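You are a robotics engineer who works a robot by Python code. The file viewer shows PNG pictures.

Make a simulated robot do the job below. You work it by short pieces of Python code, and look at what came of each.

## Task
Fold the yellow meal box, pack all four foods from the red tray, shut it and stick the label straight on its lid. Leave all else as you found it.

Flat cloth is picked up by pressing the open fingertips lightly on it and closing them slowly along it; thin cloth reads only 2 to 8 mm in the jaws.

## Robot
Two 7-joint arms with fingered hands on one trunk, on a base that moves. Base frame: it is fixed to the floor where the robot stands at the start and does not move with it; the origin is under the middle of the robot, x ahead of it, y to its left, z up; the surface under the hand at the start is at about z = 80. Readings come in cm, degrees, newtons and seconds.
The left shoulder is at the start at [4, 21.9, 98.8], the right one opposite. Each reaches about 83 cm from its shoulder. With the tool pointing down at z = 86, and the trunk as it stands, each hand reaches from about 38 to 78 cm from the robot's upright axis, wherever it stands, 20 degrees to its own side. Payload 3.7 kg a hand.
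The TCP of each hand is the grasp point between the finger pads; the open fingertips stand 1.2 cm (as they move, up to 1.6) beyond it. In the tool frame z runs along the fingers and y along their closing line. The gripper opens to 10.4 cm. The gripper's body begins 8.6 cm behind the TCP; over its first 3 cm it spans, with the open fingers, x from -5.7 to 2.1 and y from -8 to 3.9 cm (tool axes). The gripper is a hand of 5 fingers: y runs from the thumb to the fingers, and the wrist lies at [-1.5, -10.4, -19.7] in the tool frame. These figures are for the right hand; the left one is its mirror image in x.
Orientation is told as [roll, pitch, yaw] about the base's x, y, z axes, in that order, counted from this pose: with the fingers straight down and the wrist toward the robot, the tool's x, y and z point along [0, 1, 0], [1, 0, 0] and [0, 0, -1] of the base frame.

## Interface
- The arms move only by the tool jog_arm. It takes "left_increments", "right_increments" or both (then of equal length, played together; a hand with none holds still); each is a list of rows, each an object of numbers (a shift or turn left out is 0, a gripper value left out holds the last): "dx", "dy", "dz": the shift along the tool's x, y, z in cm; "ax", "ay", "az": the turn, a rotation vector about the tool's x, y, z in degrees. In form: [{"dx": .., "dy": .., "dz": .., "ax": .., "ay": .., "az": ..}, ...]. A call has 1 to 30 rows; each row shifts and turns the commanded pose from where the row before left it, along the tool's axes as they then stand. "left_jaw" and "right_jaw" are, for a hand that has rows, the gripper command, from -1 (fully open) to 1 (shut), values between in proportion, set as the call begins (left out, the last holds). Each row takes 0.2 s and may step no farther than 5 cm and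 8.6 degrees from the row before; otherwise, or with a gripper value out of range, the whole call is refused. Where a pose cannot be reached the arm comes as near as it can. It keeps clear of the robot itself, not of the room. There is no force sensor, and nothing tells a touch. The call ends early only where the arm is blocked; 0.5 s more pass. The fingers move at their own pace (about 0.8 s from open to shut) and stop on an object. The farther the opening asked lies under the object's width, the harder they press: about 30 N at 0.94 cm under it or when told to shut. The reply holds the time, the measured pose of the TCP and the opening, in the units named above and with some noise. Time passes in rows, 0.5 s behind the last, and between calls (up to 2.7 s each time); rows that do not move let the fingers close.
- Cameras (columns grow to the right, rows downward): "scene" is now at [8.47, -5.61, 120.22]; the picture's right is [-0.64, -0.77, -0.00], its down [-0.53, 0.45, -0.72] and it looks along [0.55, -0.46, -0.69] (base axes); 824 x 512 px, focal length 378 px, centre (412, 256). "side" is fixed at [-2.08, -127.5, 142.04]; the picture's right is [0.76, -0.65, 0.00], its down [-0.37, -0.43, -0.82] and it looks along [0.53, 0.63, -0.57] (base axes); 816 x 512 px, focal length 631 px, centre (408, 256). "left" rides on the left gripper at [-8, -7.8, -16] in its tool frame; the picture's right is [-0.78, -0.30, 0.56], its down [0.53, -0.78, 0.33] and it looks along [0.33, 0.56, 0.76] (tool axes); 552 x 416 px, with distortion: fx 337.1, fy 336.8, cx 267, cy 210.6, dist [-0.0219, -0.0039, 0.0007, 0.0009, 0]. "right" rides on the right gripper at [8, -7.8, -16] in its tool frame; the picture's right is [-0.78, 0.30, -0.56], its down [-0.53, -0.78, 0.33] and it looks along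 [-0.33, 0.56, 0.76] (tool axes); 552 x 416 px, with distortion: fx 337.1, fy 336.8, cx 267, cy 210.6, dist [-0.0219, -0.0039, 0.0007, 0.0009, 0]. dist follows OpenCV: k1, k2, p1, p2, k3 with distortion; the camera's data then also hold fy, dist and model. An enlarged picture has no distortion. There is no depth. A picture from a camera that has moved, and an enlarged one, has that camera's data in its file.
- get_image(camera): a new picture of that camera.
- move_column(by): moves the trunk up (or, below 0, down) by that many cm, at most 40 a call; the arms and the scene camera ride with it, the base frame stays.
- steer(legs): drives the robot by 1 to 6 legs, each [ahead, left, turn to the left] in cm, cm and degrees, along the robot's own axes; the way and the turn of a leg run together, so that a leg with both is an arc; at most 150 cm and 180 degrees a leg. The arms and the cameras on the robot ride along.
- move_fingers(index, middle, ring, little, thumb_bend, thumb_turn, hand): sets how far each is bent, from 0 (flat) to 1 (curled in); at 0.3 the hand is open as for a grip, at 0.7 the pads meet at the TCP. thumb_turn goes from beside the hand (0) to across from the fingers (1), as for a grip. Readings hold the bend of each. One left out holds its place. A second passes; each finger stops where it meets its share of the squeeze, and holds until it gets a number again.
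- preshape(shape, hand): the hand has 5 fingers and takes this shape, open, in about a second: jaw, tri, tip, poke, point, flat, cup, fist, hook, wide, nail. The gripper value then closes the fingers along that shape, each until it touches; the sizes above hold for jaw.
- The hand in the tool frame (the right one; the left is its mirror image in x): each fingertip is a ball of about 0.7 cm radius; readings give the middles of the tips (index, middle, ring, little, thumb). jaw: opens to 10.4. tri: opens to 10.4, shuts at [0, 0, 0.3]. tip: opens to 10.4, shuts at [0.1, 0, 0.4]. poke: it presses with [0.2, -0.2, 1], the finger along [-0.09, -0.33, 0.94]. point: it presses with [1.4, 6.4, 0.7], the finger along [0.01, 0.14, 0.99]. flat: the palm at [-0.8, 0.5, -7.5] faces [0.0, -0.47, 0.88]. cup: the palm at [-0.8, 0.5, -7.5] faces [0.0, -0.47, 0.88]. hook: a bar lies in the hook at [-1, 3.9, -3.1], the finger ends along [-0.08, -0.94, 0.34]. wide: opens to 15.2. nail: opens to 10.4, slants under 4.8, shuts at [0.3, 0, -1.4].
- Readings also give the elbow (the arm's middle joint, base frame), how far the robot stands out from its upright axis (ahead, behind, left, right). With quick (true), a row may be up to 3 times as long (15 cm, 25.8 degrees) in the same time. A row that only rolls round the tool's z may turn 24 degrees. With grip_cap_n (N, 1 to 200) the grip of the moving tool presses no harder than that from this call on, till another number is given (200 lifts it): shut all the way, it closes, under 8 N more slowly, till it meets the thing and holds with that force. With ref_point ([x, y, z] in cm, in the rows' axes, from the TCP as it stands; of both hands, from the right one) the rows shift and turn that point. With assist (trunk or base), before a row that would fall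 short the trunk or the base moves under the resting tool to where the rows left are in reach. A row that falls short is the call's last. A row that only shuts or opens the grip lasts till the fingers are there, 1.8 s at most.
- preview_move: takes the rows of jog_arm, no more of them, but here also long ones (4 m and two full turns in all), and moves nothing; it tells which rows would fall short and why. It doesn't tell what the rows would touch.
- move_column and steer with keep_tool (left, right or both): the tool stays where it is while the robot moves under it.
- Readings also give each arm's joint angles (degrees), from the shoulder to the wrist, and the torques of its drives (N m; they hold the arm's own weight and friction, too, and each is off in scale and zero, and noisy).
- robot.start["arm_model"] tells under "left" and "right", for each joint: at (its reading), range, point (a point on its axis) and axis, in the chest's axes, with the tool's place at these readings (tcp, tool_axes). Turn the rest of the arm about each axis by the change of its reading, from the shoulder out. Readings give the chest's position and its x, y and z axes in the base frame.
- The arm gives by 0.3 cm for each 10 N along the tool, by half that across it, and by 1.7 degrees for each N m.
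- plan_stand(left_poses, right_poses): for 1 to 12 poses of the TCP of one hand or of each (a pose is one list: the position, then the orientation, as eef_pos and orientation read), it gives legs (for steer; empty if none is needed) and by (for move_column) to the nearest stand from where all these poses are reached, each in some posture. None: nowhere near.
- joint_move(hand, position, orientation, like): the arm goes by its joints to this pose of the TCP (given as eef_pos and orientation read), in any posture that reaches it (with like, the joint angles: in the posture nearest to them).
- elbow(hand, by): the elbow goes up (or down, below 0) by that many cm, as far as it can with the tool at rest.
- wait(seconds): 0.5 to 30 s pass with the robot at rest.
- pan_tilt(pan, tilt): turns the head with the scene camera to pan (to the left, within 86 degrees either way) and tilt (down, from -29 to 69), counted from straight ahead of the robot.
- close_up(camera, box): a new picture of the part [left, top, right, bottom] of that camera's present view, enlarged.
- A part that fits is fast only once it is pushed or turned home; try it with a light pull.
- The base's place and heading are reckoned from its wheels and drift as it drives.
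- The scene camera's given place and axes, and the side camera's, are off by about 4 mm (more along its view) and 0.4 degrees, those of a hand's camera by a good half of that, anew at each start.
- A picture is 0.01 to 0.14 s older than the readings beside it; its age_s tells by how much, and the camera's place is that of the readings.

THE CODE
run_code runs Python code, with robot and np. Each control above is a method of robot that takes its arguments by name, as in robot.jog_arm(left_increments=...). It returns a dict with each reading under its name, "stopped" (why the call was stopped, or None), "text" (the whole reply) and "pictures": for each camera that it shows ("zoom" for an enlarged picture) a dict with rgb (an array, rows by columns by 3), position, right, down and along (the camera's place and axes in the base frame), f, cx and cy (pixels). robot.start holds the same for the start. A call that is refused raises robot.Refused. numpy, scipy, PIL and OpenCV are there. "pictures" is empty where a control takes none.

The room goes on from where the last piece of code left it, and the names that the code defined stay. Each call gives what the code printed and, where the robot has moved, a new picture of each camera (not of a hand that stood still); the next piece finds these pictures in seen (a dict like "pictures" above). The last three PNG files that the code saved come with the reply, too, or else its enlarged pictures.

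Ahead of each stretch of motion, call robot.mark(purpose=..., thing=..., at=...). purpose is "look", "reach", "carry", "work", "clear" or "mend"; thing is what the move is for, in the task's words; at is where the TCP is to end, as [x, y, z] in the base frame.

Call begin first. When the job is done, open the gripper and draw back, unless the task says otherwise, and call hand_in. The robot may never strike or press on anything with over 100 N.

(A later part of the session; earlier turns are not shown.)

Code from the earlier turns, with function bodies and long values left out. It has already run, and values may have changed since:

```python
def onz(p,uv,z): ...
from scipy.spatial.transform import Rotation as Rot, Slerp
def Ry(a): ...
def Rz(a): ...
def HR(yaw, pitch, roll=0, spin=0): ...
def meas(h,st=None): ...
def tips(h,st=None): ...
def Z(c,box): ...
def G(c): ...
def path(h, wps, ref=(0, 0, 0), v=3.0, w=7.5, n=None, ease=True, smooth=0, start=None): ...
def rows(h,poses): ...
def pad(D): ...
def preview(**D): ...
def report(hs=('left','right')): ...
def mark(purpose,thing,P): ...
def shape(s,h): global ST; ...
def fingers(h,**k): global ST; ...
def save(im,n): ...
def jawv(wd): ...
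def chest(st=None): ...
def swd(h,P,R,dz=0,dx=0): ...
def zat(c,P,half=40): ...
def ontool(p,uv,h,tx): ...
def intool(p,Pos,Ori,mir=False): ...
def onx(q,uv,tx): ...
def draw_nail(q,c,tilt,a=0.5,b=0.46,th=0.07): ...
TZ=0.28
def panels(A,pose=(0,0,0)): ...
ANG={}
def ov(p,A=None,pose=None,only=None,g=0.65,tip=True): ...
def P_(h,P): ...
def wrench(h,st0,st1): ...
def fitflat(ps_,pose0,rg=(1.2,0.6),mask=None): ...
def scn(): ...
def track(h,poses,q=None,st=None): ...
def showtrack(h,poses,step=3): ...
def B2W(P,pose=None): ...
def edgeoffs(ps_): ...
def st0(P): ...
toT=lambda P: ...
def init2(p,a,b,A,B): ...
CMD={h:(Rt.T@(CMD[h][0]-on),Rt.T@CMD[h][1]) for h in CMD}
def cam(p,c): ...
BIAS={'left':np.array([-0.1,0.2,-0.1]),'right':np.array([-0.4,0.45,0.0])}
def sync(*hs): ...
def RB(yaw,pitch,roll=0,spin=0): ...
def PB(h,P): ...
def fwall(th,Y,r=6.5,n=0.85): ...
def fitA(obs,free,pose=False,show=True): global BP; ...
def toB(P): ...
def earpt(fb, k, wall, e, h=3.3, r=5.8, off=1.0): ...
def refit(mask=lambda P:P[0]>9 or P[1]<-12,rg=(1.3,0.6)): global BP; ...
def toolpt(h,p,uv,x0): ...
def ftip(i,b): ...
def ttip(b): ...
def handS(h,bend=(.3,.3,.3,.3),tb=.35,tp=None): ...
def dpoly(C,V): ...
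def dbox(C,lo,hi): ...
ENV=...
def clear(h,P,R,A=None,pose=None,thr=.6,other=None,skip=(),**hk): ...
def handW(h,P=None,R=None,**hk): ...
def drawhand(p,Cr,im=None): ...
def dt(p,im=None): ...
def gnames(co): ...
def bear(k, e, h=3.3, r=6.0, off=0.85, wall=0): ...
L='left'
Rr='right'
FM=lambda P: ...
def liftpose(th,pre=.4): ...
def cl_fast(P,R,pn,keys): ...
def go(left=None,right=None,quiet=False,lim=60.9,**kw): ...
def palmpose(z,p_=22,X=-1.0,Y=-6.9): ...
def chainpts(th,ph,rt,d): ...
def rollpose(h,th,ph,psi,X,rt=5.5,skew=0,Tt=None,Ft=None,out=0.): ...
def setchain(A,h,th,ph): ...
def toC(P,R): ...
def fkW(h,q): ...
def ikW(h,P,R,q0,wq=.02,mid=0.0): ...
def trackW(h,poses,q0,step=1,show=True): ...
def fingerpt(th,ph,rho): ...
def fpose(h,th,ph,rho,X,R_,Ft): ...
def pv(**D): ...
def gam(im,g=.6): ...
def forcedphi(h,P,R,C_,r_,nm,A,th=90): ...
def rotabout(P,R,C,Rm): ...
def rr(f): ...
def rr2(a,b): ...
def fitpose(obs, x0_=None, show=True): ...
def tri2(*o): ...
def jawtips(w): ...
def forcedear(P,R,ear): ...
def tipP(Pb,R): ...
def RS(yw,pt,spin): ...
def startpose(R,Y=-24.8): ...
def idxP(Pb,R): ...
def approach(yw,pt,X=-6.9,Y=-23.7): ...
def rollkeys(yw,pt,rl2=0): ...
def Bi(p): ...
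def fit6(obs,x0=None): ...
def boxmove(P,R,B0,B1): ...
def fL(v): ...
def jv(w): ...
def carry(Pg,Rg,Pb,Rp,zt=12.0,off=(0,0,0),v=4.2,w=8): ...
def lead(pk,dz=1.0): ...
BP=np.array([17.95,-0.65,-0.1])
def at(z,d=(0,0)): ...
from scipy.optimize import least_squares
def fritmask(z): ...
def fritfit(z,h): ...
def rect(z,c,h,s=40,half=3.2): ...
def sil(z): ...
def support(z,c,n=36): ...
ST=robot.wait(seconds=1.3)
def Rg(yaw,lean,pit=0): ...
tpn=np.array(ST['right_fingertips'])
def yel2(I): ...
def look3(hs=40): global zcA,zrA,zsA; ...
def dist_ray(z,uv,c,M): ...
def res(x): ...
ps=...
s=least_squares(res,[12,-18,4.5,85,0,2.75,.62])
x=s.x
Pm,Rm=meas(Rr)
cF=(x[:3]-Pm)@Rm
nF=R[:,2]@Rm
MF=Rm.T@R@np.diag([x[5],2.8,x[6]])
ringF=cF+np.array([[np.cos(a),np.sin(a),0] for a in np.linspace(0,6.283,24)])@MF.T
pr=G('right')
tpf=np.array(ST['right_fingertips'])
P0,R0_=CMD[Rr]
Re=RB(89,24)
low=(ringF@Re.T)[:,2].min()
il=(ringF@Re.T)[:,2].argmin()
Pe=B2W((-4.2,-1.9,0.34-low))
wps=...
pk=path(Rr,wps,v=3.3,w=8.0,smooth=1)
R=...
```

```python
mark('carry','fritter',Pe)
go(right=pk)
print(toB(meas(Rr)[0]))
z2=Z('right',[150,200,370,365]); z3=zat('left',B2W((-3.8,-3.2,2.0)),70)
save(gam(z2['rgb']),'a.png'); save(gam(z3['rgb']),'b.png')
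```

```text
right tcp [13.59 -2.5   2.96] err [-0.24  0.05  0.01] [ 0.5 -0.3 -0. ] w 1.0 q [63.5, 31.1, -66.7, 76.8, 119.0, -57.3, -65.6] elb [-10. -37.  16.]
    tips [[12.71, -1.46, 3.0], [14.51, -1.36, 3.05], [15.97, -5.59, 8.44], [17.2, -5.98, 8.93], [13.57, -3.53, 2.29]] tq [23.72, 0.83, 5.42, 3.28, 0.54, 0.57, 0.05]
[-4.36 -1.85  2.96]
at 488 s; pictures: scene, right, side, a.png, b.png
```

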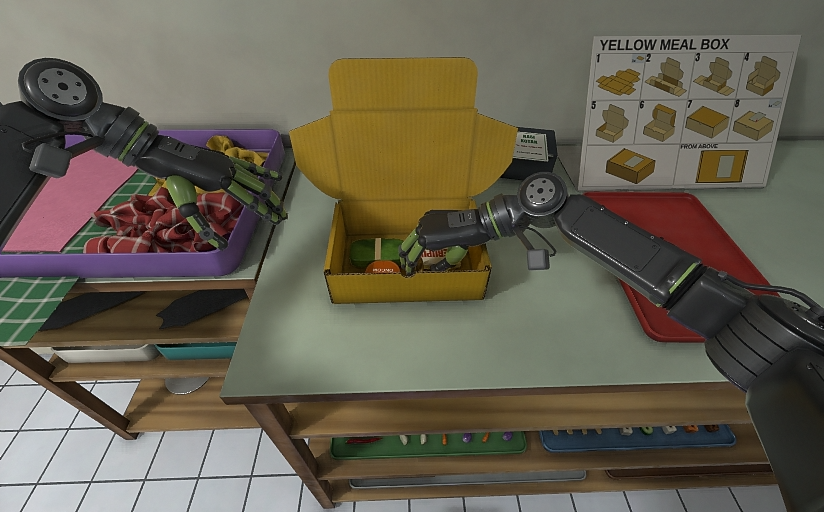

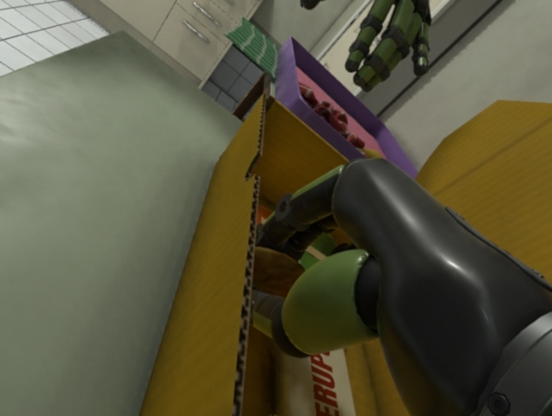

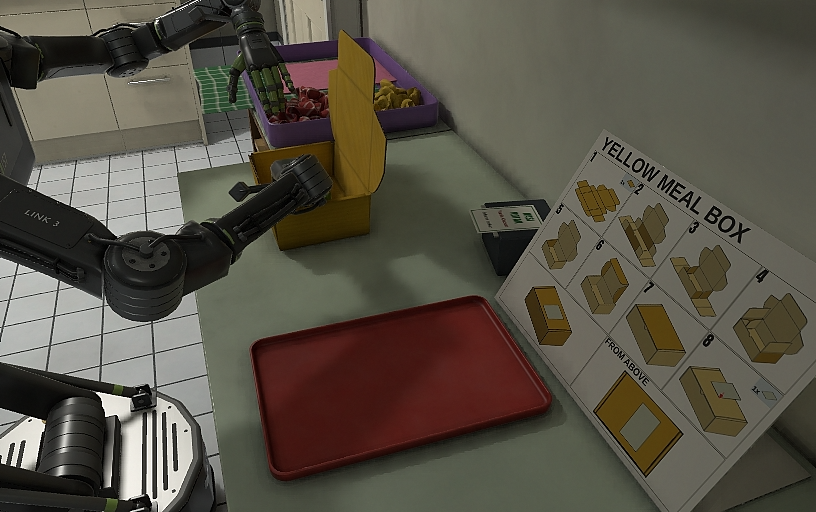

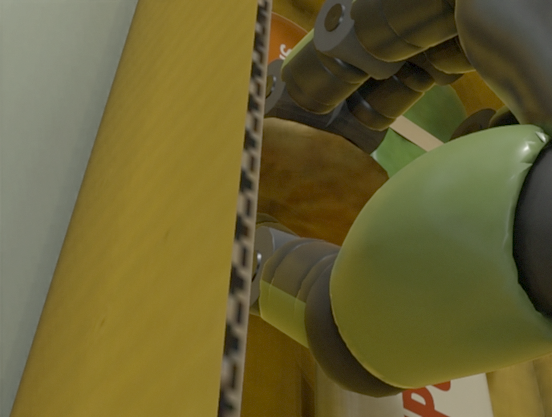

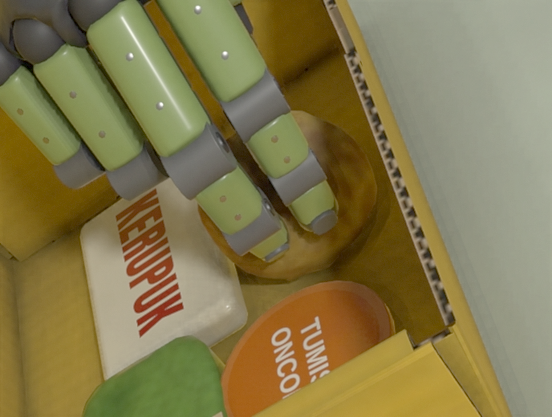

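```python
BIAS[Rr]=np.array([-0.2,0.03,0.05])
seq=[(17,-2.5,3.0),(10,-3.3,2.6),(4,-4.0,2.25),(1,-4.35,2.1),(0,-4.4,2.5),(0,-4.4,4.2),(0,-4.4,7.2),(0,-4.4,10.0),(0,-4.4,11.3)]
ps=[(PB(Rr,(-4.2,Y,z)),RB(89,p)) for p,Y,z in seq]
print(pv(right=ps))
mark('clear','fritter',B2W((-4.2,-4.4,11.3)))
go(right=ps,right_jaw=jv(6.8),grip_cap_n=20)
z2=zat('right',B2W((-2,-2,1.0)),130); z3=zat('left',B2W((-2,-1,1.0)),95)
save(gam(z2['rgb']),'a.png'); save(gam(z3['rgb']),'b.png')
```

```text
9 every row is in reach
right tcp [13.83 -5.22 11.55] err [-0.11 -0.14  0.3 ] [-0.  -0.1 -0.1] w 6.76 q [85.9, 28.3, -76.7, 78.3, 108.7, -72.3, -43.1] elb [ -6. -36.  26.]
    tips [[12.96, -1.09, 11.09], [14.79, -1.17, 11.14], [16.34, -5.96, 17.1], [17.43, -6.13, 17.78], [13.72, -9.43, 11.28]] tq [24.75, -0.28, 5.79, 1.2, 0.23, 0.6, 0.04]
at 490 s; pictures: scene, right, side, a.png, b.png
```

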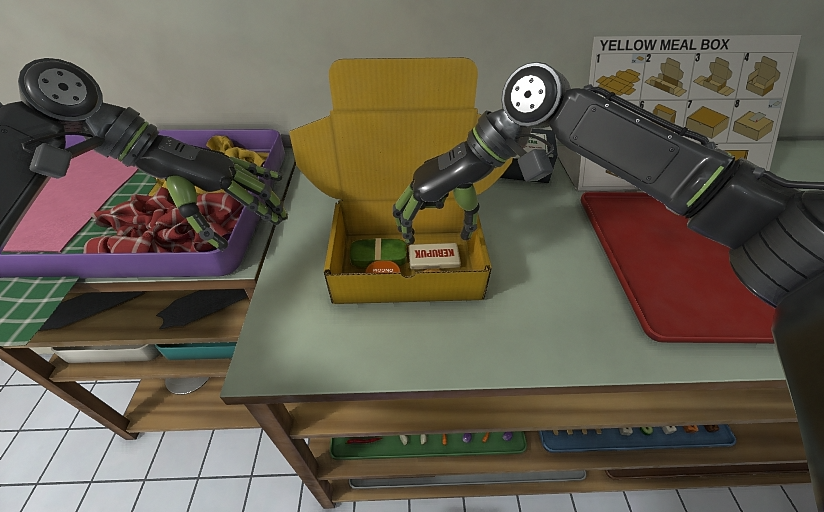

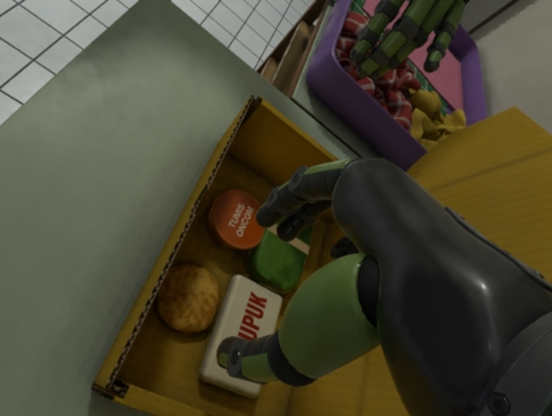

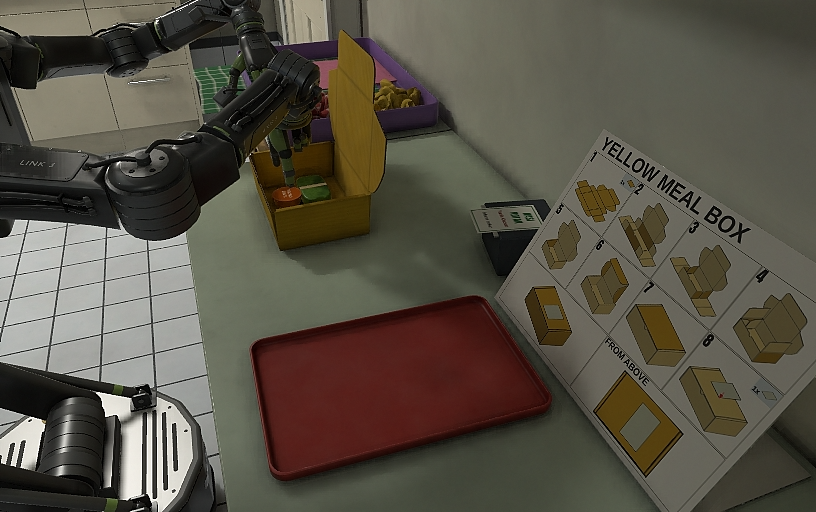

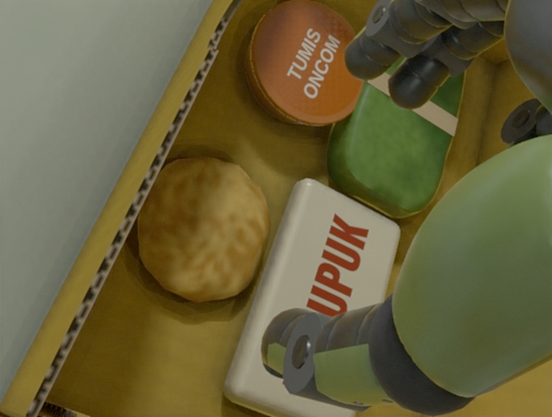

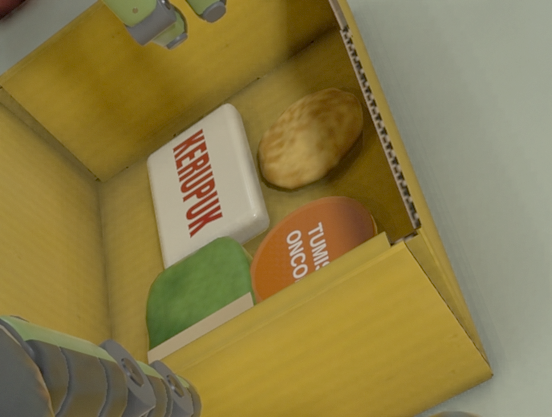

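```python
pts=np.array([toB(onz(z2,uv,0.9)) for uv in ((138,225),(143,195),(165,163),(200,157),(240,168),(262,195),(270,225),(260,265),(235,293),(195,300),(160,285),(142,255))])[:,:2]
s=least_squares(lambda x:np.linalg.norm(pts-x[:2],axis=1)-x[2],[*pts.mean(0),2.7]); print('fritter',s.x.round(2))
pts=np.array([toB(onz(z2,uv,1.95)) for uv in ((251,55),(262,25),(300,1),(345,18),(355,105),(325,124),(280,118),(257,90))])[:,:2]
s=least_squares(lambda x:np.linalg.norm(pts-x[:2],axis=1)-x[2],[*pts.mean(0),2.7]); print('cup',s.x.round(2))
print(ANG,BP)
zsh=Z('side',[495,125,816,512]); save(gam(zsh['rgb']),'a.png')
for c in ('scene','side'): save(ov(G(c)),c+'.png')
```

```text
fritter [-4.5  -4.02  2.77]
cup [-3.42  4.27  3.  ]
{'f': 86.5, 'fl': 90, 'fr': 90, 'bl': 90, 'b': 85.5, 'lid': 0, 'br': 90, 'dr': np.float64(-1.7084514352490572), 'sl': 90, 'ol': 90, 'il': 90, 'sr': 90, 'or': 90, 'ir': 90} [17.95 -0.65 -0.1 ]
at 490 s; pictures: a.png, scene.png, side.png
```

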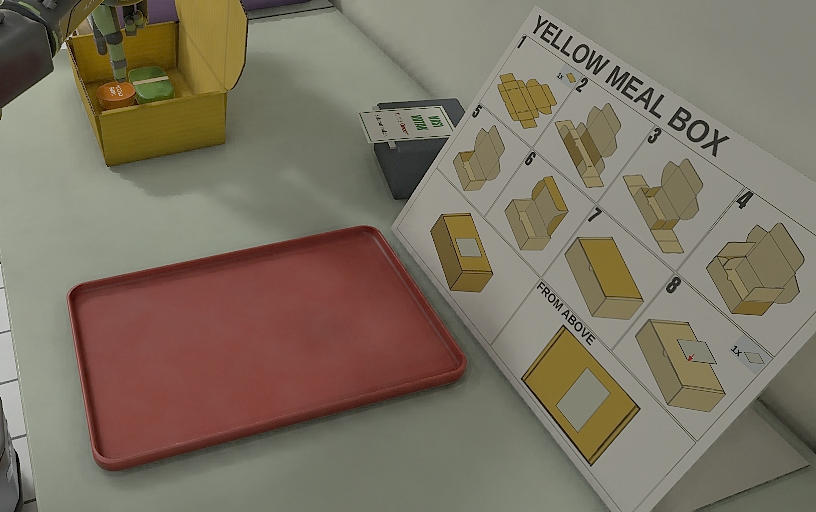

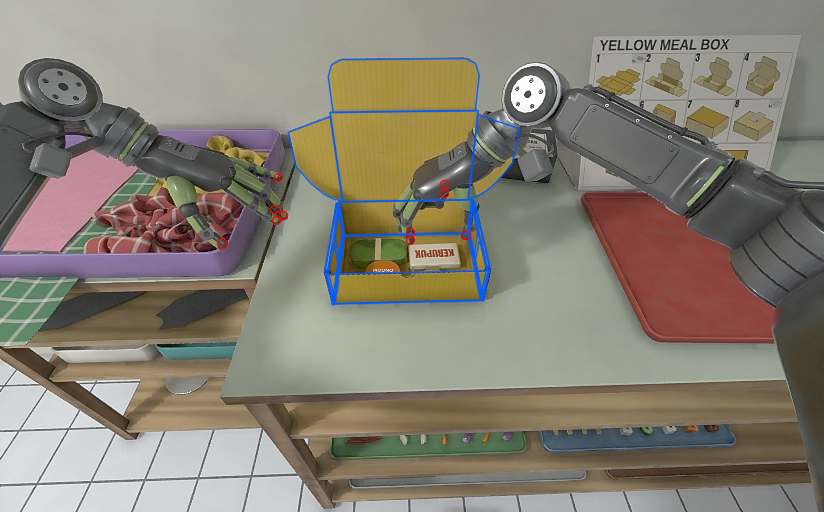

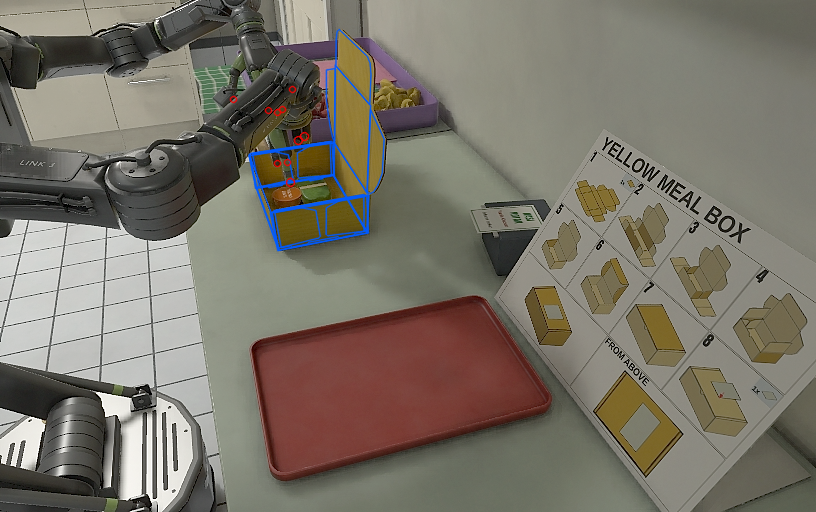

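```python
PP=panels(ANG,BP)
zA=Z('scene',[280,50,420,215]); zB=Z('side',[300,20,400,210]); zL=G('left'); zR=G('right')
save(ov(zA,only=('lid','dl','dr','tuck','b')),'a.png'); save(ov(zB,only=('lid','dl','dr','tuck','b')),'b.png')
save(np.hstack([ov(zL),ov(zR)]),'c.png')
print(TZ); print({k:ENV[k] for k in ENV})
```

```text
0.28
{'table': ((-5.1, -150, -4), (60, 25, 0)), 'ntable': ((15.7, 25.7, -4), (60, 120, 0)), 'tub': ((17, 28.4, 0), (58, 100, 6.2)), 'tray': ((0, -61, 0), (35, -36.8, 2)), 'sheet': ((39, -82, 0), (58, -38, 30)), 'disp': ((43, -35, 0), (55, -23, 8.2))}
at 490 s; pictures: a.png, b.png, c.png
```

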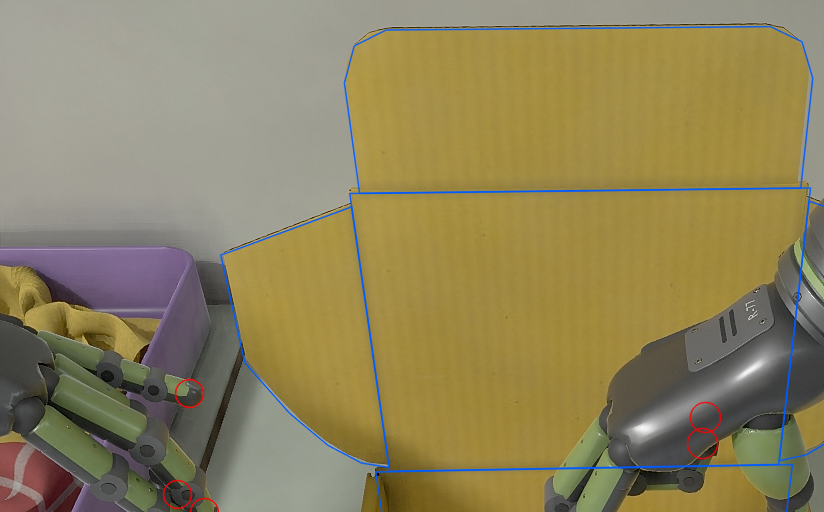

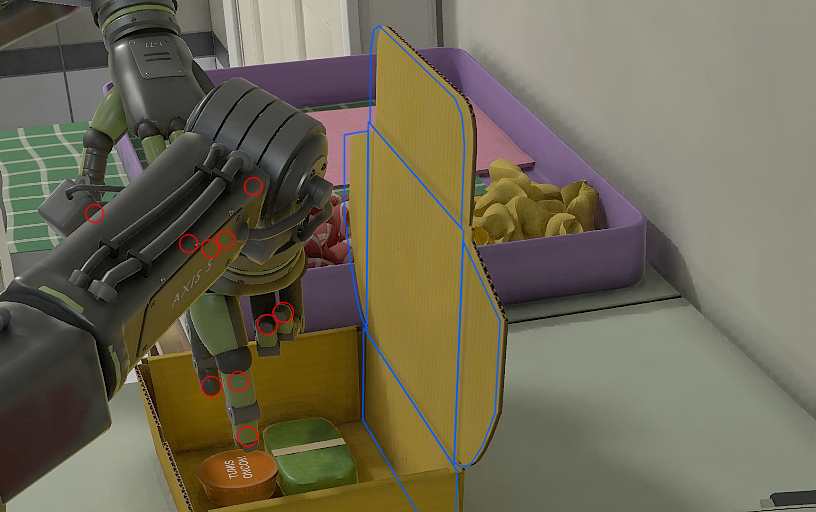

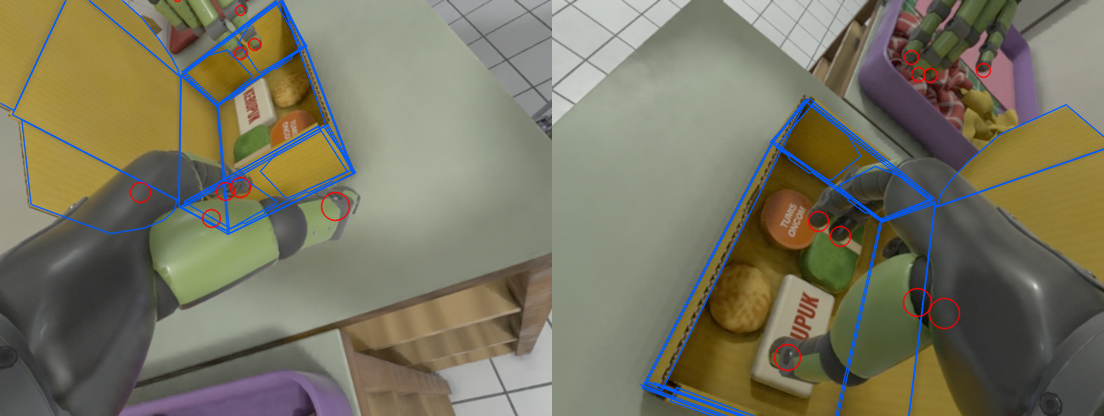

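```python
fitA([(zB,(350,136),'dl',5,0),(zB,(372,122),'lid',2,0),(zB,(503,322),'dr',5,0),(zB,(498,413),'dr',4,0),(zA,(222,256),'dl',5,0),(zA,(350,191),'lid',2,0),(zA,(810,185),'lid',1,0),(zL,(25,121),'dl',5,0),(zR,(1066-552,105),'dl',5,0)],['lid','dl','dr'])
def AA(e=None,dl=None,dr=None,t=None):
    A=dict(ANG)
    if e is not None: A['lid']=180-A['b']-e
    if dl is not None: A['dl']=dl
    if dr is not None: A['dr']=dr
    if t is not None: A['tuck']=t
    return A
def LF(e):
    Q=panels(AA(e),BP)['lid']; u=Q[1]-Q[0]; u/=np.linalg.norm(u); Y=Q[3]-Q[0]; Y/=np.linalg.norm(Y); m=np.cross(u,Y)
    return (Q[0]+Q[3])/2-m*TZ/2,u,Y,m
def FD(k,e,th):
    O,u,Y,m=LF(e); c,s=np.cos(np.radians(th)),np.sin(np.radians(th)); return O+k*11.25*Y,u,k*Y*c+m*s,k*Y*s-m*c
def FR(k,e,th,lam):
    O,u,f,o=FD(k,e,th); z=-(u*np.cos(np.radians(lam))+f*np.sin(np.radians(lam))); return np.c_[np.cross(o,z),o,z]
def FP(k,e,th,a,d,off=0):
    O,u,f,o=FD(k,e,th); return O+a*u+d*f+off*o
def tpt(h,w):
    g=w/2+.7; T=np.array([[.9,g,.38],[-.9,g,.38],[-2.5,-.65,-6.2],[-3.65,-.7,-6.7],[0,-g-.05,.28]])
    if h=='left': T[:,0]*=-1
    return T
e0=180-ANG['b']-ANG['lid']; print('e0',e0)
aT,dT=11.6,4.4
for lam in (30,40,50):
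    print('lam',lam)
    for h,k in ((L,1),(Rr,-1)):
        for e,th in ((e0,0),(e0,50),(e0,95),(42,95)):
            if h==Rr and th>50: continue
            P=FP(k,e,th,aT,dT); R=FR(k,e,th,lam); W_=P+R@[-1.5*(-k),-10.4,-19.7]
            print(h,round(e),th,'swd',round(swd(h,P,R),1),'wrist',W_.round(0),clear(h,P,R,AA(e,th,th),tp=tpt(h,0),thr=.7,skip=('dl','dr')))
```

```text
{'lid': -1.0, 'dl': 1.3, 'dr': -1.8} [17.95 -0.65 -0.1 ] res 4.7
e0 95.48528132613724
lam 30
left 95 0 swd 53.2 wrist [19. 26. 37.] {}
left 95 50 swd 46.3 wrist [11. 13. 37.] {}
left 95 95 swd 54.5 wrist [15. -1. 37.] {}
left 42 95 swd 39.8 wrist [-4. -1. 16.] {'f:little1': 0.38, 'f:little': 0.38, 'fl:little1': 0.58, 'fl:little': 0.58, 'sl:little1': 0.36, 'sl:little': 0.36, 'ol:little1': 0.55, 'ol:little': 0.55, 'il:little1': 0.42, 'il:little': 0.42}
right 95 0 swd 54.6 wrist [ 19. -27.  37.] {}
right 95 50 swd 47.0 wrist [ 11. -14.  37.] {}
lam 40
left 95 0 swd 53.0 wrist [19. 29. 35.] {}
left 95 50 swd 43.5 wrist [ 9. 14. 35.] {}
left 95 95 swd 51.8 wrist [12. -1. 35.] {}
left 42 95 swd 41.0 wrist [-4. -1. 12.] {'f:ring1': 0.68, 'f:little1': -0.72, 'f:little': -0.3, 'f:littletip': 0.68, 'fl:little1': -0.56, 'fl:little': -0.35, 'sl:ring1': 0.58, 'sl:little1': -0.6, 'sl:little': -0.47, 'ol:little1': -0.5, 'ol:little': -0.5, 'il:ring1': 0.69, 'il:little1': -0.64, 'il:little': -0.64}
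right 95 0 swd 54.5 wrist [ 19. -30.  35.] {}
right 95 50 swd 44.2 wrist [  9. -16.  35.] {}
lam 50
left 95 0 swd 52.8 wrist [19. 31. 32.] {}
left 95 50 swd 40.9 wrist [ 7. 16. 33.] {}
left 95 95 swd 49.5 wrist [10. -2. 33.] {}
left 42 95 swd 42.8 wrist [-3. -2.  9.] {'f:ring1': -0.08, 'f:ring': 0.55, 'f:ringtip': 0.4, 'f:little1': -0.7, 'f:little': -0.76, 'f:littletip': -0.56, 'f:palm': 0.63, 'fl:ring1': 0.03, 'fl:ring': 0.47, 'fl:little1': -0.96, 'fl:little': -0.95, 'fl:palm': 0.5, 'sl:ring1': -0.36, 'sl:ring': 0.19, 'sl:little1': -0.95, 'sl:little': -0.65, 'ol:ring1': -0.26, 'ol:ring': 0.31, 'ol:little1': -0.85, 'ol:little': -0.85, 'il:ring1': -0.14, 'il:ring': 0.18, 'il:little1': -1.02, 'il:little': -1.02}
right 95 0 swd 54.4 wrist [ 19. -32.  32.] {}
right 95 50 swd 41.7 wrist [  7. -17.  33.] {}
at 490 s; pictures: none, as the robot has not moved
```

```python
fitA([(zB,(350,136),'dl',5,0),(zB,(372,122),'lid',2,0),(zB,(503,322),'dr',5,0),(zB,(498,413),'dr',4,0),(zA,(222,256),'dl',5,0),(zA,(350,191),'lid',2,0),(zA,(810,185),'lid',1,0),(zL,(32,204),'dl',5,0),(zR,(1066-552,105),'dl',5,0)],['lid','dl','dr'])
e0=180-ANG['b']-ANG['lid']
aT,dT=11.8,4.6; lamL,lamR=30,38
def grasp(h):
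    k=1 if h==L else -1; th=ANG['dl' if h==L else 'dr']; return FP(k,e0,th,aT,dT),FR(k,e0,th,lamL if h==L else lamR)
def pre(h,s=5.0):
    P,R=grasp(h); return P-s*R[:,2],R
BIAS[L]=np.zeros(3); BIAS[Rr]=np.array([-0.1,-0.05,0.15])
Pp,Rp=pre(Rr); Pl,Rl=pre(L); print(Pp,Pl)
sl=lambda R0,R1,t:Slerp([0,1],Rot.from_matrix([R0,R1]))(t).as_matrix()
aR=path(Rr,[(np.array([15.5,-10.5,18.0]),sl(CMD[Rr][1],Rp,.35)),(np.array([20.5,-18.0,24.8]),sl(CMD[Rr][1],Rp,.78)),(P_(Rr,Pp+[-1.5,-.3,.6]),sl(CMD[Rr][1],Rp,.96)),(P_(Rr,Pp),Rp)],v=3.5,w=8,smooth=1)
aL=path(L,[(np.array([16.5,23.0,19.0]),sl(CMD[L][1],Rl,.35)),(np.array([21.0,19.5,25.0]),sl(CMD[L][1],Rl,.78)),(P_(L,Pl+[-1.5,.3,.6]),sl(CMD[L][1],Rl,.96)),(P_(L,Pl),Rl)],n=len(aR),smooth=1)
def chk(D,As,ws,skip={},thr=.8):
    D=pad(D); n=len(next(iter(D.values())))
    for i in range(n):
        A=As[i] if isinstance(As,list) else As
        for h in D:
            o=Rr if h==L else L; w=ws[h][i] if isinstance(ws[h],list) else ws[h]
            if o in D:
                wo=ws[o][i] if isinstance(ws[o],list) else ws[o]; oth=handW(o,D[o][i][0]+BIAS[o],D[o][i][1],tp=tpt(o,wo))
            else: oth=handW(o)
            c=clear(h,D[h][i][0]+BIAS[h],D[h][i][1],A,tp=tpt(h,w),thr=thr,skip=skip.get(h,()),other=None)
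            C,r=handW(h,D[h][i][0]+BIAS[h],D[h][i][1],tp=tpt(h,w)); dm=(np.linalg.norm(C[:,None]-oth[0][None],axis=2)-r[:,None]-oth[1][None]).min()
            if c or dm<4: print(i,h,c,'other',round(dm,1))
chk({L:aL,Rr:aR},ANG,{L:5,Rr:5})
showtrack(Rr,aR,4); showtrack(L,aL,4)
# fold
def foldL(e,th): return FP(1,e,th,aT,dT)-BIAS[L],FR(1,e,th,lamL)
def foldR(e,th): return FP(-1,e,th,aT,dT)-BIAS[Rr],FR(-1,e,th,lamR)
def pushR(e,th,thh,w,eh=None,d=5.0):
    R=FR(-1,e if eh is None else eh,thh,lamR); return FP(-1,e,th,11.9,d,0.86)-R@tpt(Rr,w)[0]-BIAS[Rr],R
T1=[(e0-6*t,50*t) for t in np.array([.5,1.5,2.5,3.5,4.5,5.5,6.5,7])/7]
f1L=[foldL(e,th) for e,th in T1]; f1R=[foldR(e,th) for e,th in T1]
chk({L:f1L,Rr:f1R},[AA(e,th,th) for e,th in T1],{L:0,Rr:0},{L:('dl',),Rr:('dr',)})
tt=np.array([.5,1.5,2.5,3.5,4.5,5.5,6.5,7])/7
T2=[(e0-6-(e0-6-78)*t,50+46*t,50-35*t) for t in tt]
f2L=[foldL(e,th) for e,th,_ in T2]; f2R=[pushR(e,th,thh,6.5) for e,th,thh in T2]
print('T2'); chk({L:f2L,Rr:f2R},[AA(e,th,th) for e,th,_ in T2],{L:0,Rr:6.5},{L:('dl',)})
T3=[78-35*t for t in tt]
f3L=[foldL(e,96) for e in T3]; f3R=[pushR(e,96,15,6.5,78) for e in T3]
print('T3'); chk({L:f3L,Rr:f3R},[AA(e,96,96) for e in T3],{L:0,Rr:6.5},{L:('dl',)})
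showtrack(L,aL+[grasp(L)]+f1L+f2L+f3L,4); showtrack(Rr,aR+[grasp(Rr)]+f1R+f2R+f3R,4)
```

```text
{'lid': -1.0, 'dl': 0.7, 'dr': -1.8} [17.95 -0.65 -0.1 ] res 0.26
[ 28.47 -19.59  23.56] [28.25 17.68 23.98]
0 [ 86.  29. -76.  77. 110. -72. -41.] elb [ -6. -36.  27.] wr [ 15. -17.  32.] e 0.0 swd 50.2
4 [ 90.  39. -74.  78. 113. -69. -16.] elb [ -9. -40.  28.] wr [ 15. -25.  36.] e 0.0 swd 49.8
8 [ 95.  44. -75.  73. 112. -67.   9.] elb [-11. -42.  31.] wr [ 15. -31.  40.] e 0.0 swd 51.6
12 [ 97.  35. -79.  51. 109. -64.  25.] elb [ -8. -38.  32.] wr [ 20. -33.  39.] e 0.0 swd 56.9
12 [ 97.  35. -79.  51. 109. -64.  25.] elb [ -8. -38.  32.] wr [ 20. -33.  39.] e 0.0 swd 56.9
0 [ 69.  47. -44.  75. 104. -92. -49.] elb [-11.  44.  21.] wr [15. 37. 33.] e 0.0 swd 50.7
4 [ 74.  47. -45.  78.  99. -85. -17.] elb [-11.  44.  23.] wr [14. 36. 37.] e 0.0 swd 50.0
8 [ 82.  44. -48.  77.  89. -81.  17.] elb [-9. 43. 26.] wr [14. 33. 41.] e 0.0 swd 50.1
12 [ 87.  33. -54.  61.  77. -78.  37.] elb [-5. 38. 28.] wr [19. 29. 41.] e 0.0 swd 54.6
12 [ 87.  33. -54.  61.  77. -78.  37.] elb [-5. 38. 28.] wr [19. 29. 41.] e 0.0 swd 54.6
T2
0 right {'dr:index': 0.04, 'dr:indextip': 0.16, 'dr:middle': 0.43, 'dr:middletip': 0.3} other 13.5
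1 right {'dr:index': 0.18, 'dr:indextip': 0.16, 'dr:middletip': 0.58} other 13.3
2 right {'dr:index': 0.31, 'dr:indextip': 0.16} other 11.7
3 right {'dr:index': 0.43, 'dr:indextip': 0.16} other 10.2
4 right {'dr:index': 0.53, 'dr:indextip': 0.16} other 8.7
5 right {'dr:index': 0.62, 'dr:indextip': 0.16} other 7.5
6 right {'dr:index': 0.69, 'dr:indextip': 0.16} other 6.5
7 right {'dr:index': 0.72, 'dr:indextip': 0.16} other 6.1
T3
0 right {'dr:index': 0.72, 'dr:indextip': 0.16} other 6.0
1 right {'dr:index': 0.71, 'dr:indextip': 0.16} other 6.0
2 right {'dr:index': 0.7, 'dr:indextip': 0.16} other 6.3
3 right {'dr:index': 0.69, 'dr:indextip': 0.16} other 6.8
4 right {'dr:index': 0.68, 'dr:indextip': 0.16} other 7.5
5 right {'dr:index': 0.68, 'dr:indextip': 0.16} other 8.4
6 right {'dr:index': 0.67, 'dr:indextip': 0.16} other 9.4
7 left {'f:little1': 0.68, 'f:little': 0.68, 'sl:little1': 0.74, 'sl:little': 0.74} other 9.7
7 right {'dr:index': 0.66, 'dr:indextip': 0.16} other 9.7
0 [ 69.  47. -44.  75. 104. -92. -49.] elb [-11.  44.  21.] wr [15. 37. 33.] e 0.0 swd 50.7
4 [ 74.  47. -45.  78.  99. -85. -17.] elb [-11.  44.  23.] wr [14. 36. 37.] e 0.0 swd 50.0
8 [ 82.  44. -48.  77.  89. -81.  17.] elb [-9. 43. 26.] wr [14. 33. 41.] e 0.0 swd 50.1
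12 [ 87.  33. -54.  61.  77. -78.  37.] elb [-5. 38. 28.] wr [19. 29. 41.] e 0.0 swd 54.6
16 [ 82.  37. -59.  85.  61. -76.  71.] elb [-7. 40. 25.] wr [14. 22. 37.] e 0.0 swd 47.8
20 [ 83.  33. -65.  98.  41. -96. 110.] elb [-5. 38. 25.] wr [ 8. 14. 36.] e 0.0 swd 43.1
24 [  83.   25.  -69.   99.   32. -113.  131.] elb [-4. 33. 25.] wr [ 6.  7. 34.] e 0.0 swd 42.6
28 [  97.   14.  -90.   90.   50. -115.  170.] elb [-2. 28. 32.] wr [ 6. -1. 33.] e 3.4 swd 46.1
32 [  89.   14.  -89.  101.   35. -115.  172.] elb [-2. 28. 27.] wr [ 1. -2. 27.] e 8.5 swd 42.5
36 [  57.   12.  -75.  108.  -23. -115.  167.] elb [-7. 27. 11.] wr [-4. -2. 18.] e 9.4 swd 39.7
37 [  48.   10.  -68.  107.  -37. -115.  159.] elb [-9. 26.  7.] wr [-4. -2. 16.] e 6.1 swd 39.8
0 [ 86.  29. -76.  77. 110. -72. -41.] elb [ -6. -36.  27.] wr [ 15. -17.  32.] e 0.0 swd 50.2
4 [ 90.  39. -74.  78. 113. -69. -16.] elb [ -9. -40.  28.] wr [ 15. -25.  36.] e 0.0 swd 49.8
8 [ 95.  44. -75.  73. 112. -67.   9.] elb [-11. -42.  31.] wr [ 15. -31.  40.] e 0.0 swd 51.6
12 [ 97.  35. -79.  51. 109. -64.  25.] elb [ -8. -38.  32.] wr [ 20. -33.  39.] e 0.0 swd 56.9
16 [100.  44. -93.  84.  81. -49.  75.] elb [-11. -42.  32.] wr [ 13. -26.  35.] e 0.0 swd 48.2
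20 [105.  40. -99. 101.  53. -71. 128.] elb [-10. -41.  34.] wr [  7. -17.  34.] e 0.0 swd 41.9
24 [ 105.   46. -100.  117.   45.  -68.  131.] elb [-13. -43.  34.] wr [  0. -17.  32.] e 0.0 swd 35.5
28 [ 102.   56. -102.  121.   39.  -47.  117.] elb [-16. -47.  32.] wr [ -1. -22.  29.] e 0.0 swd 33.7
32 [  99.   58. -103.  125.   33.  -46.  119.] elb [-17. -48.  31.] wr [ -3. -22.  27.] e 0.0 swd 31.7
36 [  93.   60. -104.  130.   22.  -48.  124.] elb [-18. -48.  28.] wr [ -5. -22.  23.] e 0.0 swd 29.7
37 [  92.   60. -104.  130.   21.  -48.  125.] elb [-18. -48.  28.] wr [ -6. -22.  23.] e 0.0 swd 29.6
at 490 s; pictures: none, as the robot has not moved
```

```python
aT,dT=11.6,5.2; lamL=lamR=35
KK={L:1,Rr:-1}
def fold(h,e,th): return FP(KK[h],e,th,aT,dT)-BIAS[h],FR(KK[h],e,th,lamL)
def push(h,e,th,thh=50,w=2.6,eh=None,a=11.8):
    R=FR(KK[h],e if eh is None else eh,thh,lamL); d=4.25-0.78*np.radians(max(0,th-thh))
    return FP(KK[h],e,th,a,d,0.88)-R@tpt(h,w)[0]-BIAS[h],R
Pp,Rp=pre(Rr); Pl,Rl=pre(L); print(Pp,Pl)
aR=path(Rr,[(np.array([15.5,-10.5,18.0]),sl(CMD[Rr][1],Rp,.35)),(np.array([20.5,-18.0,24.8]),sl(CMD[Rr][1],Rp,.78)),(P_(Rr,Pp+[-1.5,-.3,.6]),sl(CMD[Rr][1],Rp,.96)),(P_(Rr,Pp),Rp)],v=3.5,w=8,smooth=1)
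aL=path(L,[(np.array([16.5,23.0,19.0]),sl(CMD[L][1],Rl,.35)),(np.array([21.0,19.5,25.0]),sl(CMD[L][1],Rl,.78)),(P_(L,Pl+[-1.5,.3,.6]),sl(CMD[L][1],Rl,.96)),(P_(L,Pl),Rl)],n=len(aR),smooth=1)
chk({L:aL,Rr:aR},ANG,{L:5,Rr:5})
T1=[(e0-6*t,50*t) for t in tt]; T2=[(e0-6-(e0-6-80)*t,50+47*t) for t in tt]; T3=[(80-40*t,97) for t in tt]
SK={L:('dl',),Rr:('dr',)}
F1={h:[fold(h,e,th) for e,th in T1] for h in KK}; F2={h:[push(h,e,th) for e,th in T2] for h in KK}; F3={h:[push(h,e,th,eh=80-(80-e)*.75) for e,th in T3] for h in KK}
for T,F_,w in ((T1,F1,0),(T2,F2,2.6),(T3,F3,2.6)):
    print('--'); chk(F_,[AA(e,th,th) for e,th in T],{L:w,Rr:w},SK)
print(clear(L,*F3[L][-1],AA(40,97,97),tp=tpt(L,2.6),thr=1.2))
showtrack(L,aL+[grasp(L)]+F1[L]+F2[L]+F3[L],4); showtrack(Rr,aR+[grasp(Rr)]+F1[Rr]+F2[Rr]+F3[Rr],4)
```

```text
[ 28.48 -19.98  23.52] [28.2  18.65 23.55]
--
--
--
{'dl:index': 0.66, 'dl:indextip': 0.18, 'dl:thumb1': 0.55, 'dl:thumb': 0.28, 'dl:thumbtip': 0.35}
0 [ 69.  47. -44.  75. 104. -92. -49.] elb [-11.  44.  21.] wr [15. 37. 32.] e 0.0 swd 50.8
4 [ 74.  47. -44.  77. 101. -85. -17.] elb [-11.  44.  23.] wr [14. 37. 37.] e 0.0 swd 50.3
8 [ 80.  45. -47.  77.  92. -80.  17.] elb [-9. 43. 25.] wr [14. 34. 40.] e 0.0 swd 50.4
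12 [ 85.  35. -52.  62.  81. -75.  37.] elb [-6. 39. 27.] wr [19. 31. 40.] e 0.0 swd 54.4
16 [ 79.  41. -58.  87.  62. -71.  73.] elb [-8. 41. 24.] wr [13. 24. 36.] e 0.0 swd 47.0
20 [ 80.  36. -64. 103.  39. -93. 113.] elb [-6. 39. 24.] wr [ 7. 15. 35.] e 0.0 swd 41.2
24 [ 79.  34. -66. 110.  33. -99. 123.] elb [-6. 38. 23.] wr [ 3. 12. 33.] e 0.0 swd 38.5
28 [  77.   33.  -69.  115.   26. -100.  128.] elb [-6. 38. 22.] wr [ 1. 10. 31.] e 0.0 swd 36.2
32 [  72.   36.  -76.  124.    8. -101.  137.] elb [-7. 39. 20.] wr [-4. 10. 25.] e 0.0 swd 32.1
36 [  62.   37.  -91.  126.  -25. -100.  149.] elb [-9. 39. 15.] wr [-8. 10. 14.] e 0.0 swd 31.4
37 [  61.   37.  -93.  125.  -29. -100.  151.] elb [-10.  39.  15.] wr [-8. 10. 12.] e 0.0 swd 31.8
0 [ 86.  29. -76.  77. 109. -72. -41.] elb [ -6. -36.  27.] wr [ 15. -17.  32.] e 0.0 swd 50.1
4 [ 90.  39. -75.  79. 112. -69. -15.] elb [ -9. -40.  29.] wr [ 14. -24.  36.] e 0.0 swd 49.7
8 [ 96.  43. -76.  73. 110. -67.  10.] elb [-11. -42.  31.] wr [ 14. -31.  40.] e 0.0 swd 51.4
12 [ 98.  34. -79.  50. 107. -65.  25.] elb [ -8. -38.  32.] wr [ 20. -33.  40.] e 0.0 swd 57.0
16 [101.  43. -93.  83.  81. -52.  74.] elb [-11. -42.  33.] wr [ 13. -26.  36.] e 0.0 swd 48.4
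20 [106.  39. -99. 101.  55. -73. 125.] elb [-10. -40.  35.] wr [  7. -16.  35.] e 0.0 swd 42.1
24 [ 105.   38. -100.  108.   49.  -79.  137.] elb [-10. -40.  35.] wr [  3. -13.  33.] e 0.0 swd 39.0
28 [ 104.   36. -101.  114.   40.  -83.  146.] elb [ -9. -39.  34.] wr [  1. -12.  31.] e 0.0 swd 36.7
32 [  99.   37. -107.  124.   20.  -89.  158.] elb [ -9. -39.  32.] wr [ -4. -11.  25.] e 0.0 swd 32.4
36 [  88.   34. -119.  125.  -11. -102.  172.] elb [ -8. -38.  26.] wr [ -8. -11.  14.] e 0.0 swd 31.6
37 [  85.   33. -120.  124.  -15. -103.  172.] elb [ -8. -38.  25.] wr [ -8. -11.  12.] e 0.1 swd 32.1
at 490 s; pictures: none, as the robot has not moved
```

```python
print(pv(left=aL,right=aR))
mark('reach','dust flaps of the lid',Pp)
shape('tri',L)
go(left=aL,right=aR,left_jaw=jv(5),right_jaw=jv(5),grip_cap_n=20)
zL=Z('left',[130,150,400,353]); zR=Z('right',[150,150,420,353])
save(np.hstack([ov(zL,only=('lid','dl','dr','tuck')),ov(zR,only=('lid','dl','dr','tuck'))]),'a.png')
```

```text
13 every row is in reach
left [0.3, 0.3, 0.94, 0.91, 0.33, 0.96] [[-0.87, 5.89, 0.3], [0.76, 5.96, 0.35], [2.45, -0.67, -5.31], [3.76, -0.95, -5.47], [-0.22, -5.69, 0.31]]
left tcp [28.47 18.71 23.42] err [ 0.27  0.07 -0.13] [ 0.1 -0.1  0. ] w 4.95 q [84.2, 35.0, -50.1, 61.7, 80.0, -76.0, 36.4] elb [-6. 38. 27.]
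    tips [[31.66, 17.8, 23.29], [31.58, 19.21, 22.26], [27.94, 24.02, 26.67], [27.83, 25.23, 26.41], [25.25, 18.46, 23.48]] tq [16.09, 0.38, 5.33, 2.66, 0.28, 0.79, 0.1]
right tcp [ 28.33 -19.84  23.47] err [-0.25  0.09  0.1 ] [ 0.  -0.3  0.2] w 4.9 q [97.9, 34.6, -79.3, 52.4, 106.1, -65.2, 26.1] elb [ -8. -39.  32.]
    tips [[31.49, -18.98, 23.36], [31.42, -20.28, 22.33], [28.12, -25.12, 26.67], [27.98, -26.41, 26.52], [25.0, -19.82, 23.46]] tq [26.15, -1.94, 4.85, 0.85, 0.14, 0.78, -0.06]
at 495 s; pictures: scene, right, left, side, a.png
```

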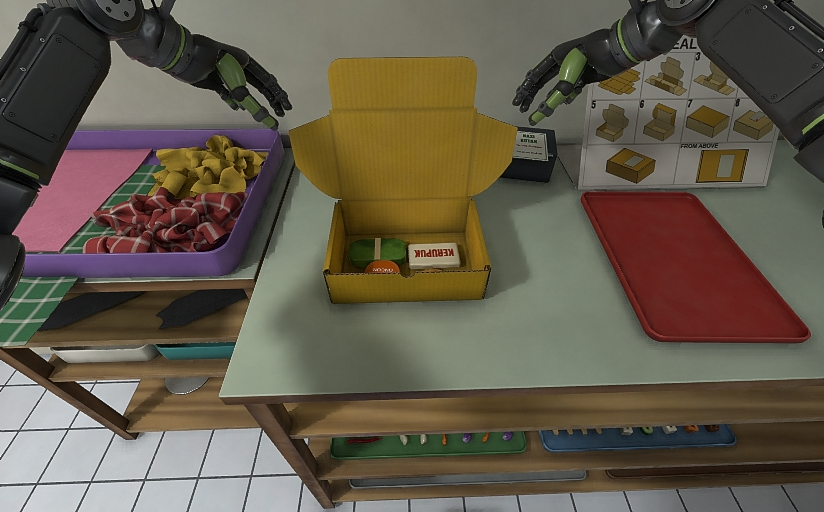

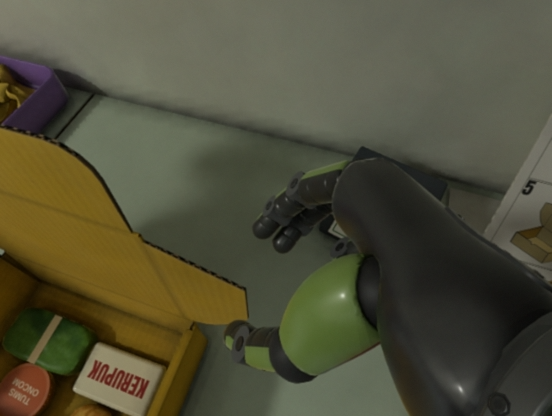

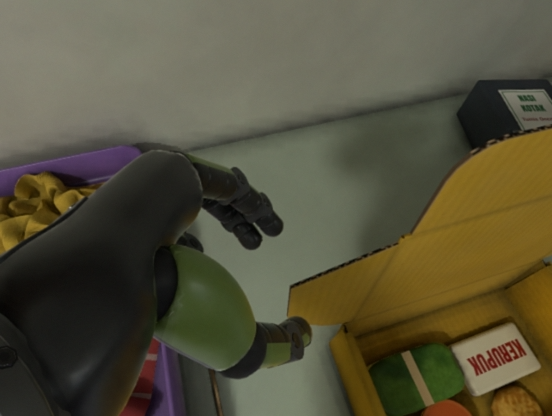

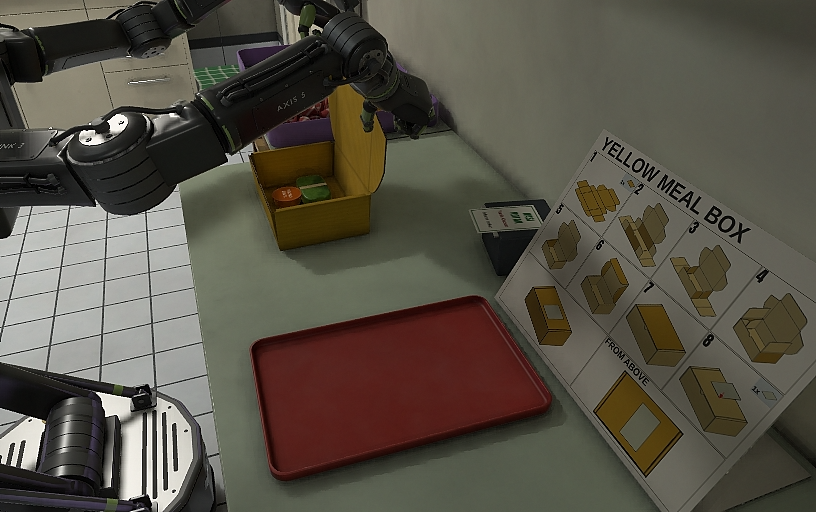

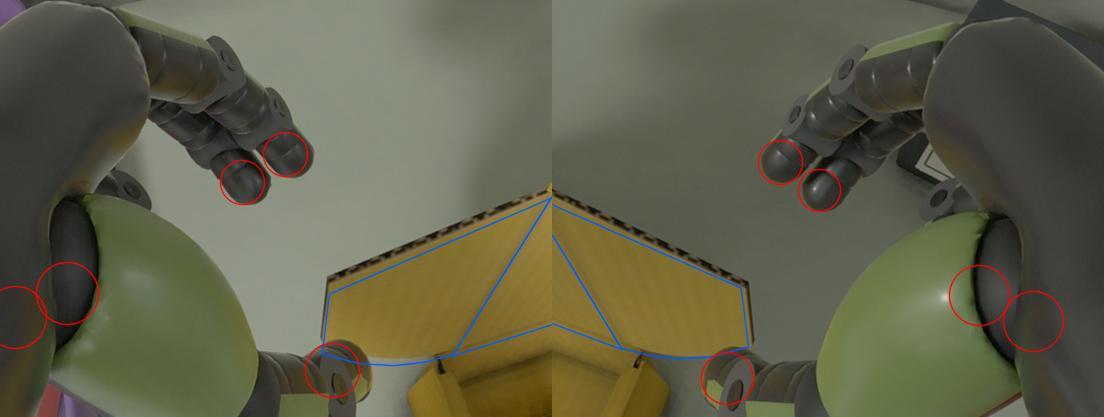

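```python
fitA([(zL,(328,283),'dl',5,0),(zL,(321,343),'dl',4,0),(zL,(450,232),'dl',(5,6),0),(zR,(748-552,287),'dr',5,0),(zR,(753-552,344),'dr',4,0),(zR,(640-552,239),'dr',(5,6),0),(zB,(350,136),'dl',5,0),(zB,(372,122),'lid',2,0),(zB,(503,322),'dr',5,0),(zA,(222,256),'dl',5,0),(zA,(350,191),'lid',2,0),(zA,(810,185),'lid',1,0)],['lid','dl','dr'])
e0=180-ANG['b']-ANG['lid']
BIAS[L]=np.array([0.2,0.05,-0.05]); BIAS[Rr]=np.array([-0.2,0.08,0.12])
g={h:path(h,[(P_(h,grasp(h)[0]),grasp(h)[1])],n=4) for h in KK}
mark('reach','dust flaps of the lid',grasp(Rr)[0])
go(left=g[L],right=g[Rr],left_jaw=jv(2.6),right_jaw=jv(2.6),quiet=True)
go(left=[CMD[L]]*3,right=[CMD[Rr]]*3,left_jaw=1,right_jaw=1,grip_cap_n=20)
zL=Z('left',[130,150,400,353]); zR=Z('right',[150,150,420,353])
save(np.hstack([ov(zL,only=('lid','dl','dr','tuck')),ov(zR,only=('lid','dl','dr','tuck'))]),'a.png')
```

```text
{'lid': -1.1, 'dl': -1.9, 'dr': -2.4} [17.95 -0.65 -0.1 ] res 0.21
left tcp [27.93 15.91 19.46] err [ 0.04  0.18 -0.03] [ 0.5 -0.   0.3] w 0.0 q [79.6, 34.7, -51.9, 65.9, 79.9, -71.8, 37.4] elb [-6. 38. 25.]
    tips [[28.28, 14.76, 19.81], [28.36, 16.35, 18.72], [27.89, 21.71, 23.25], [27.83, 22.86, 23.12], [27.22, 15.7, 19.34]] tq [16.8, 0.94, 6.16, 3.45, 0.51, 0.97, 0.2]
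right tcp [ 28.17 -17.26  19.46] err [-0.11 -0.07  0.14] [ 0.1 -0.3  0.1] w 0.0 q [93.5, 34.8, -79.9, 57.7, 103.6, -59.8, 29.3] elb [ -8. -39.  30.]
    tips [[28.79, -16.16, 19.74], [28.86, -17.75, 18.5], [28.12, -23.0, 23.28], [28.17, -24.26, 23.12], [27.65, -17.13, 19.26]] tq [27.01, -1.0, 5.29, 0.76, 0.15, 0.95, -0.05]
at 498 s; pictures: scene, right, left, side, a.png
```

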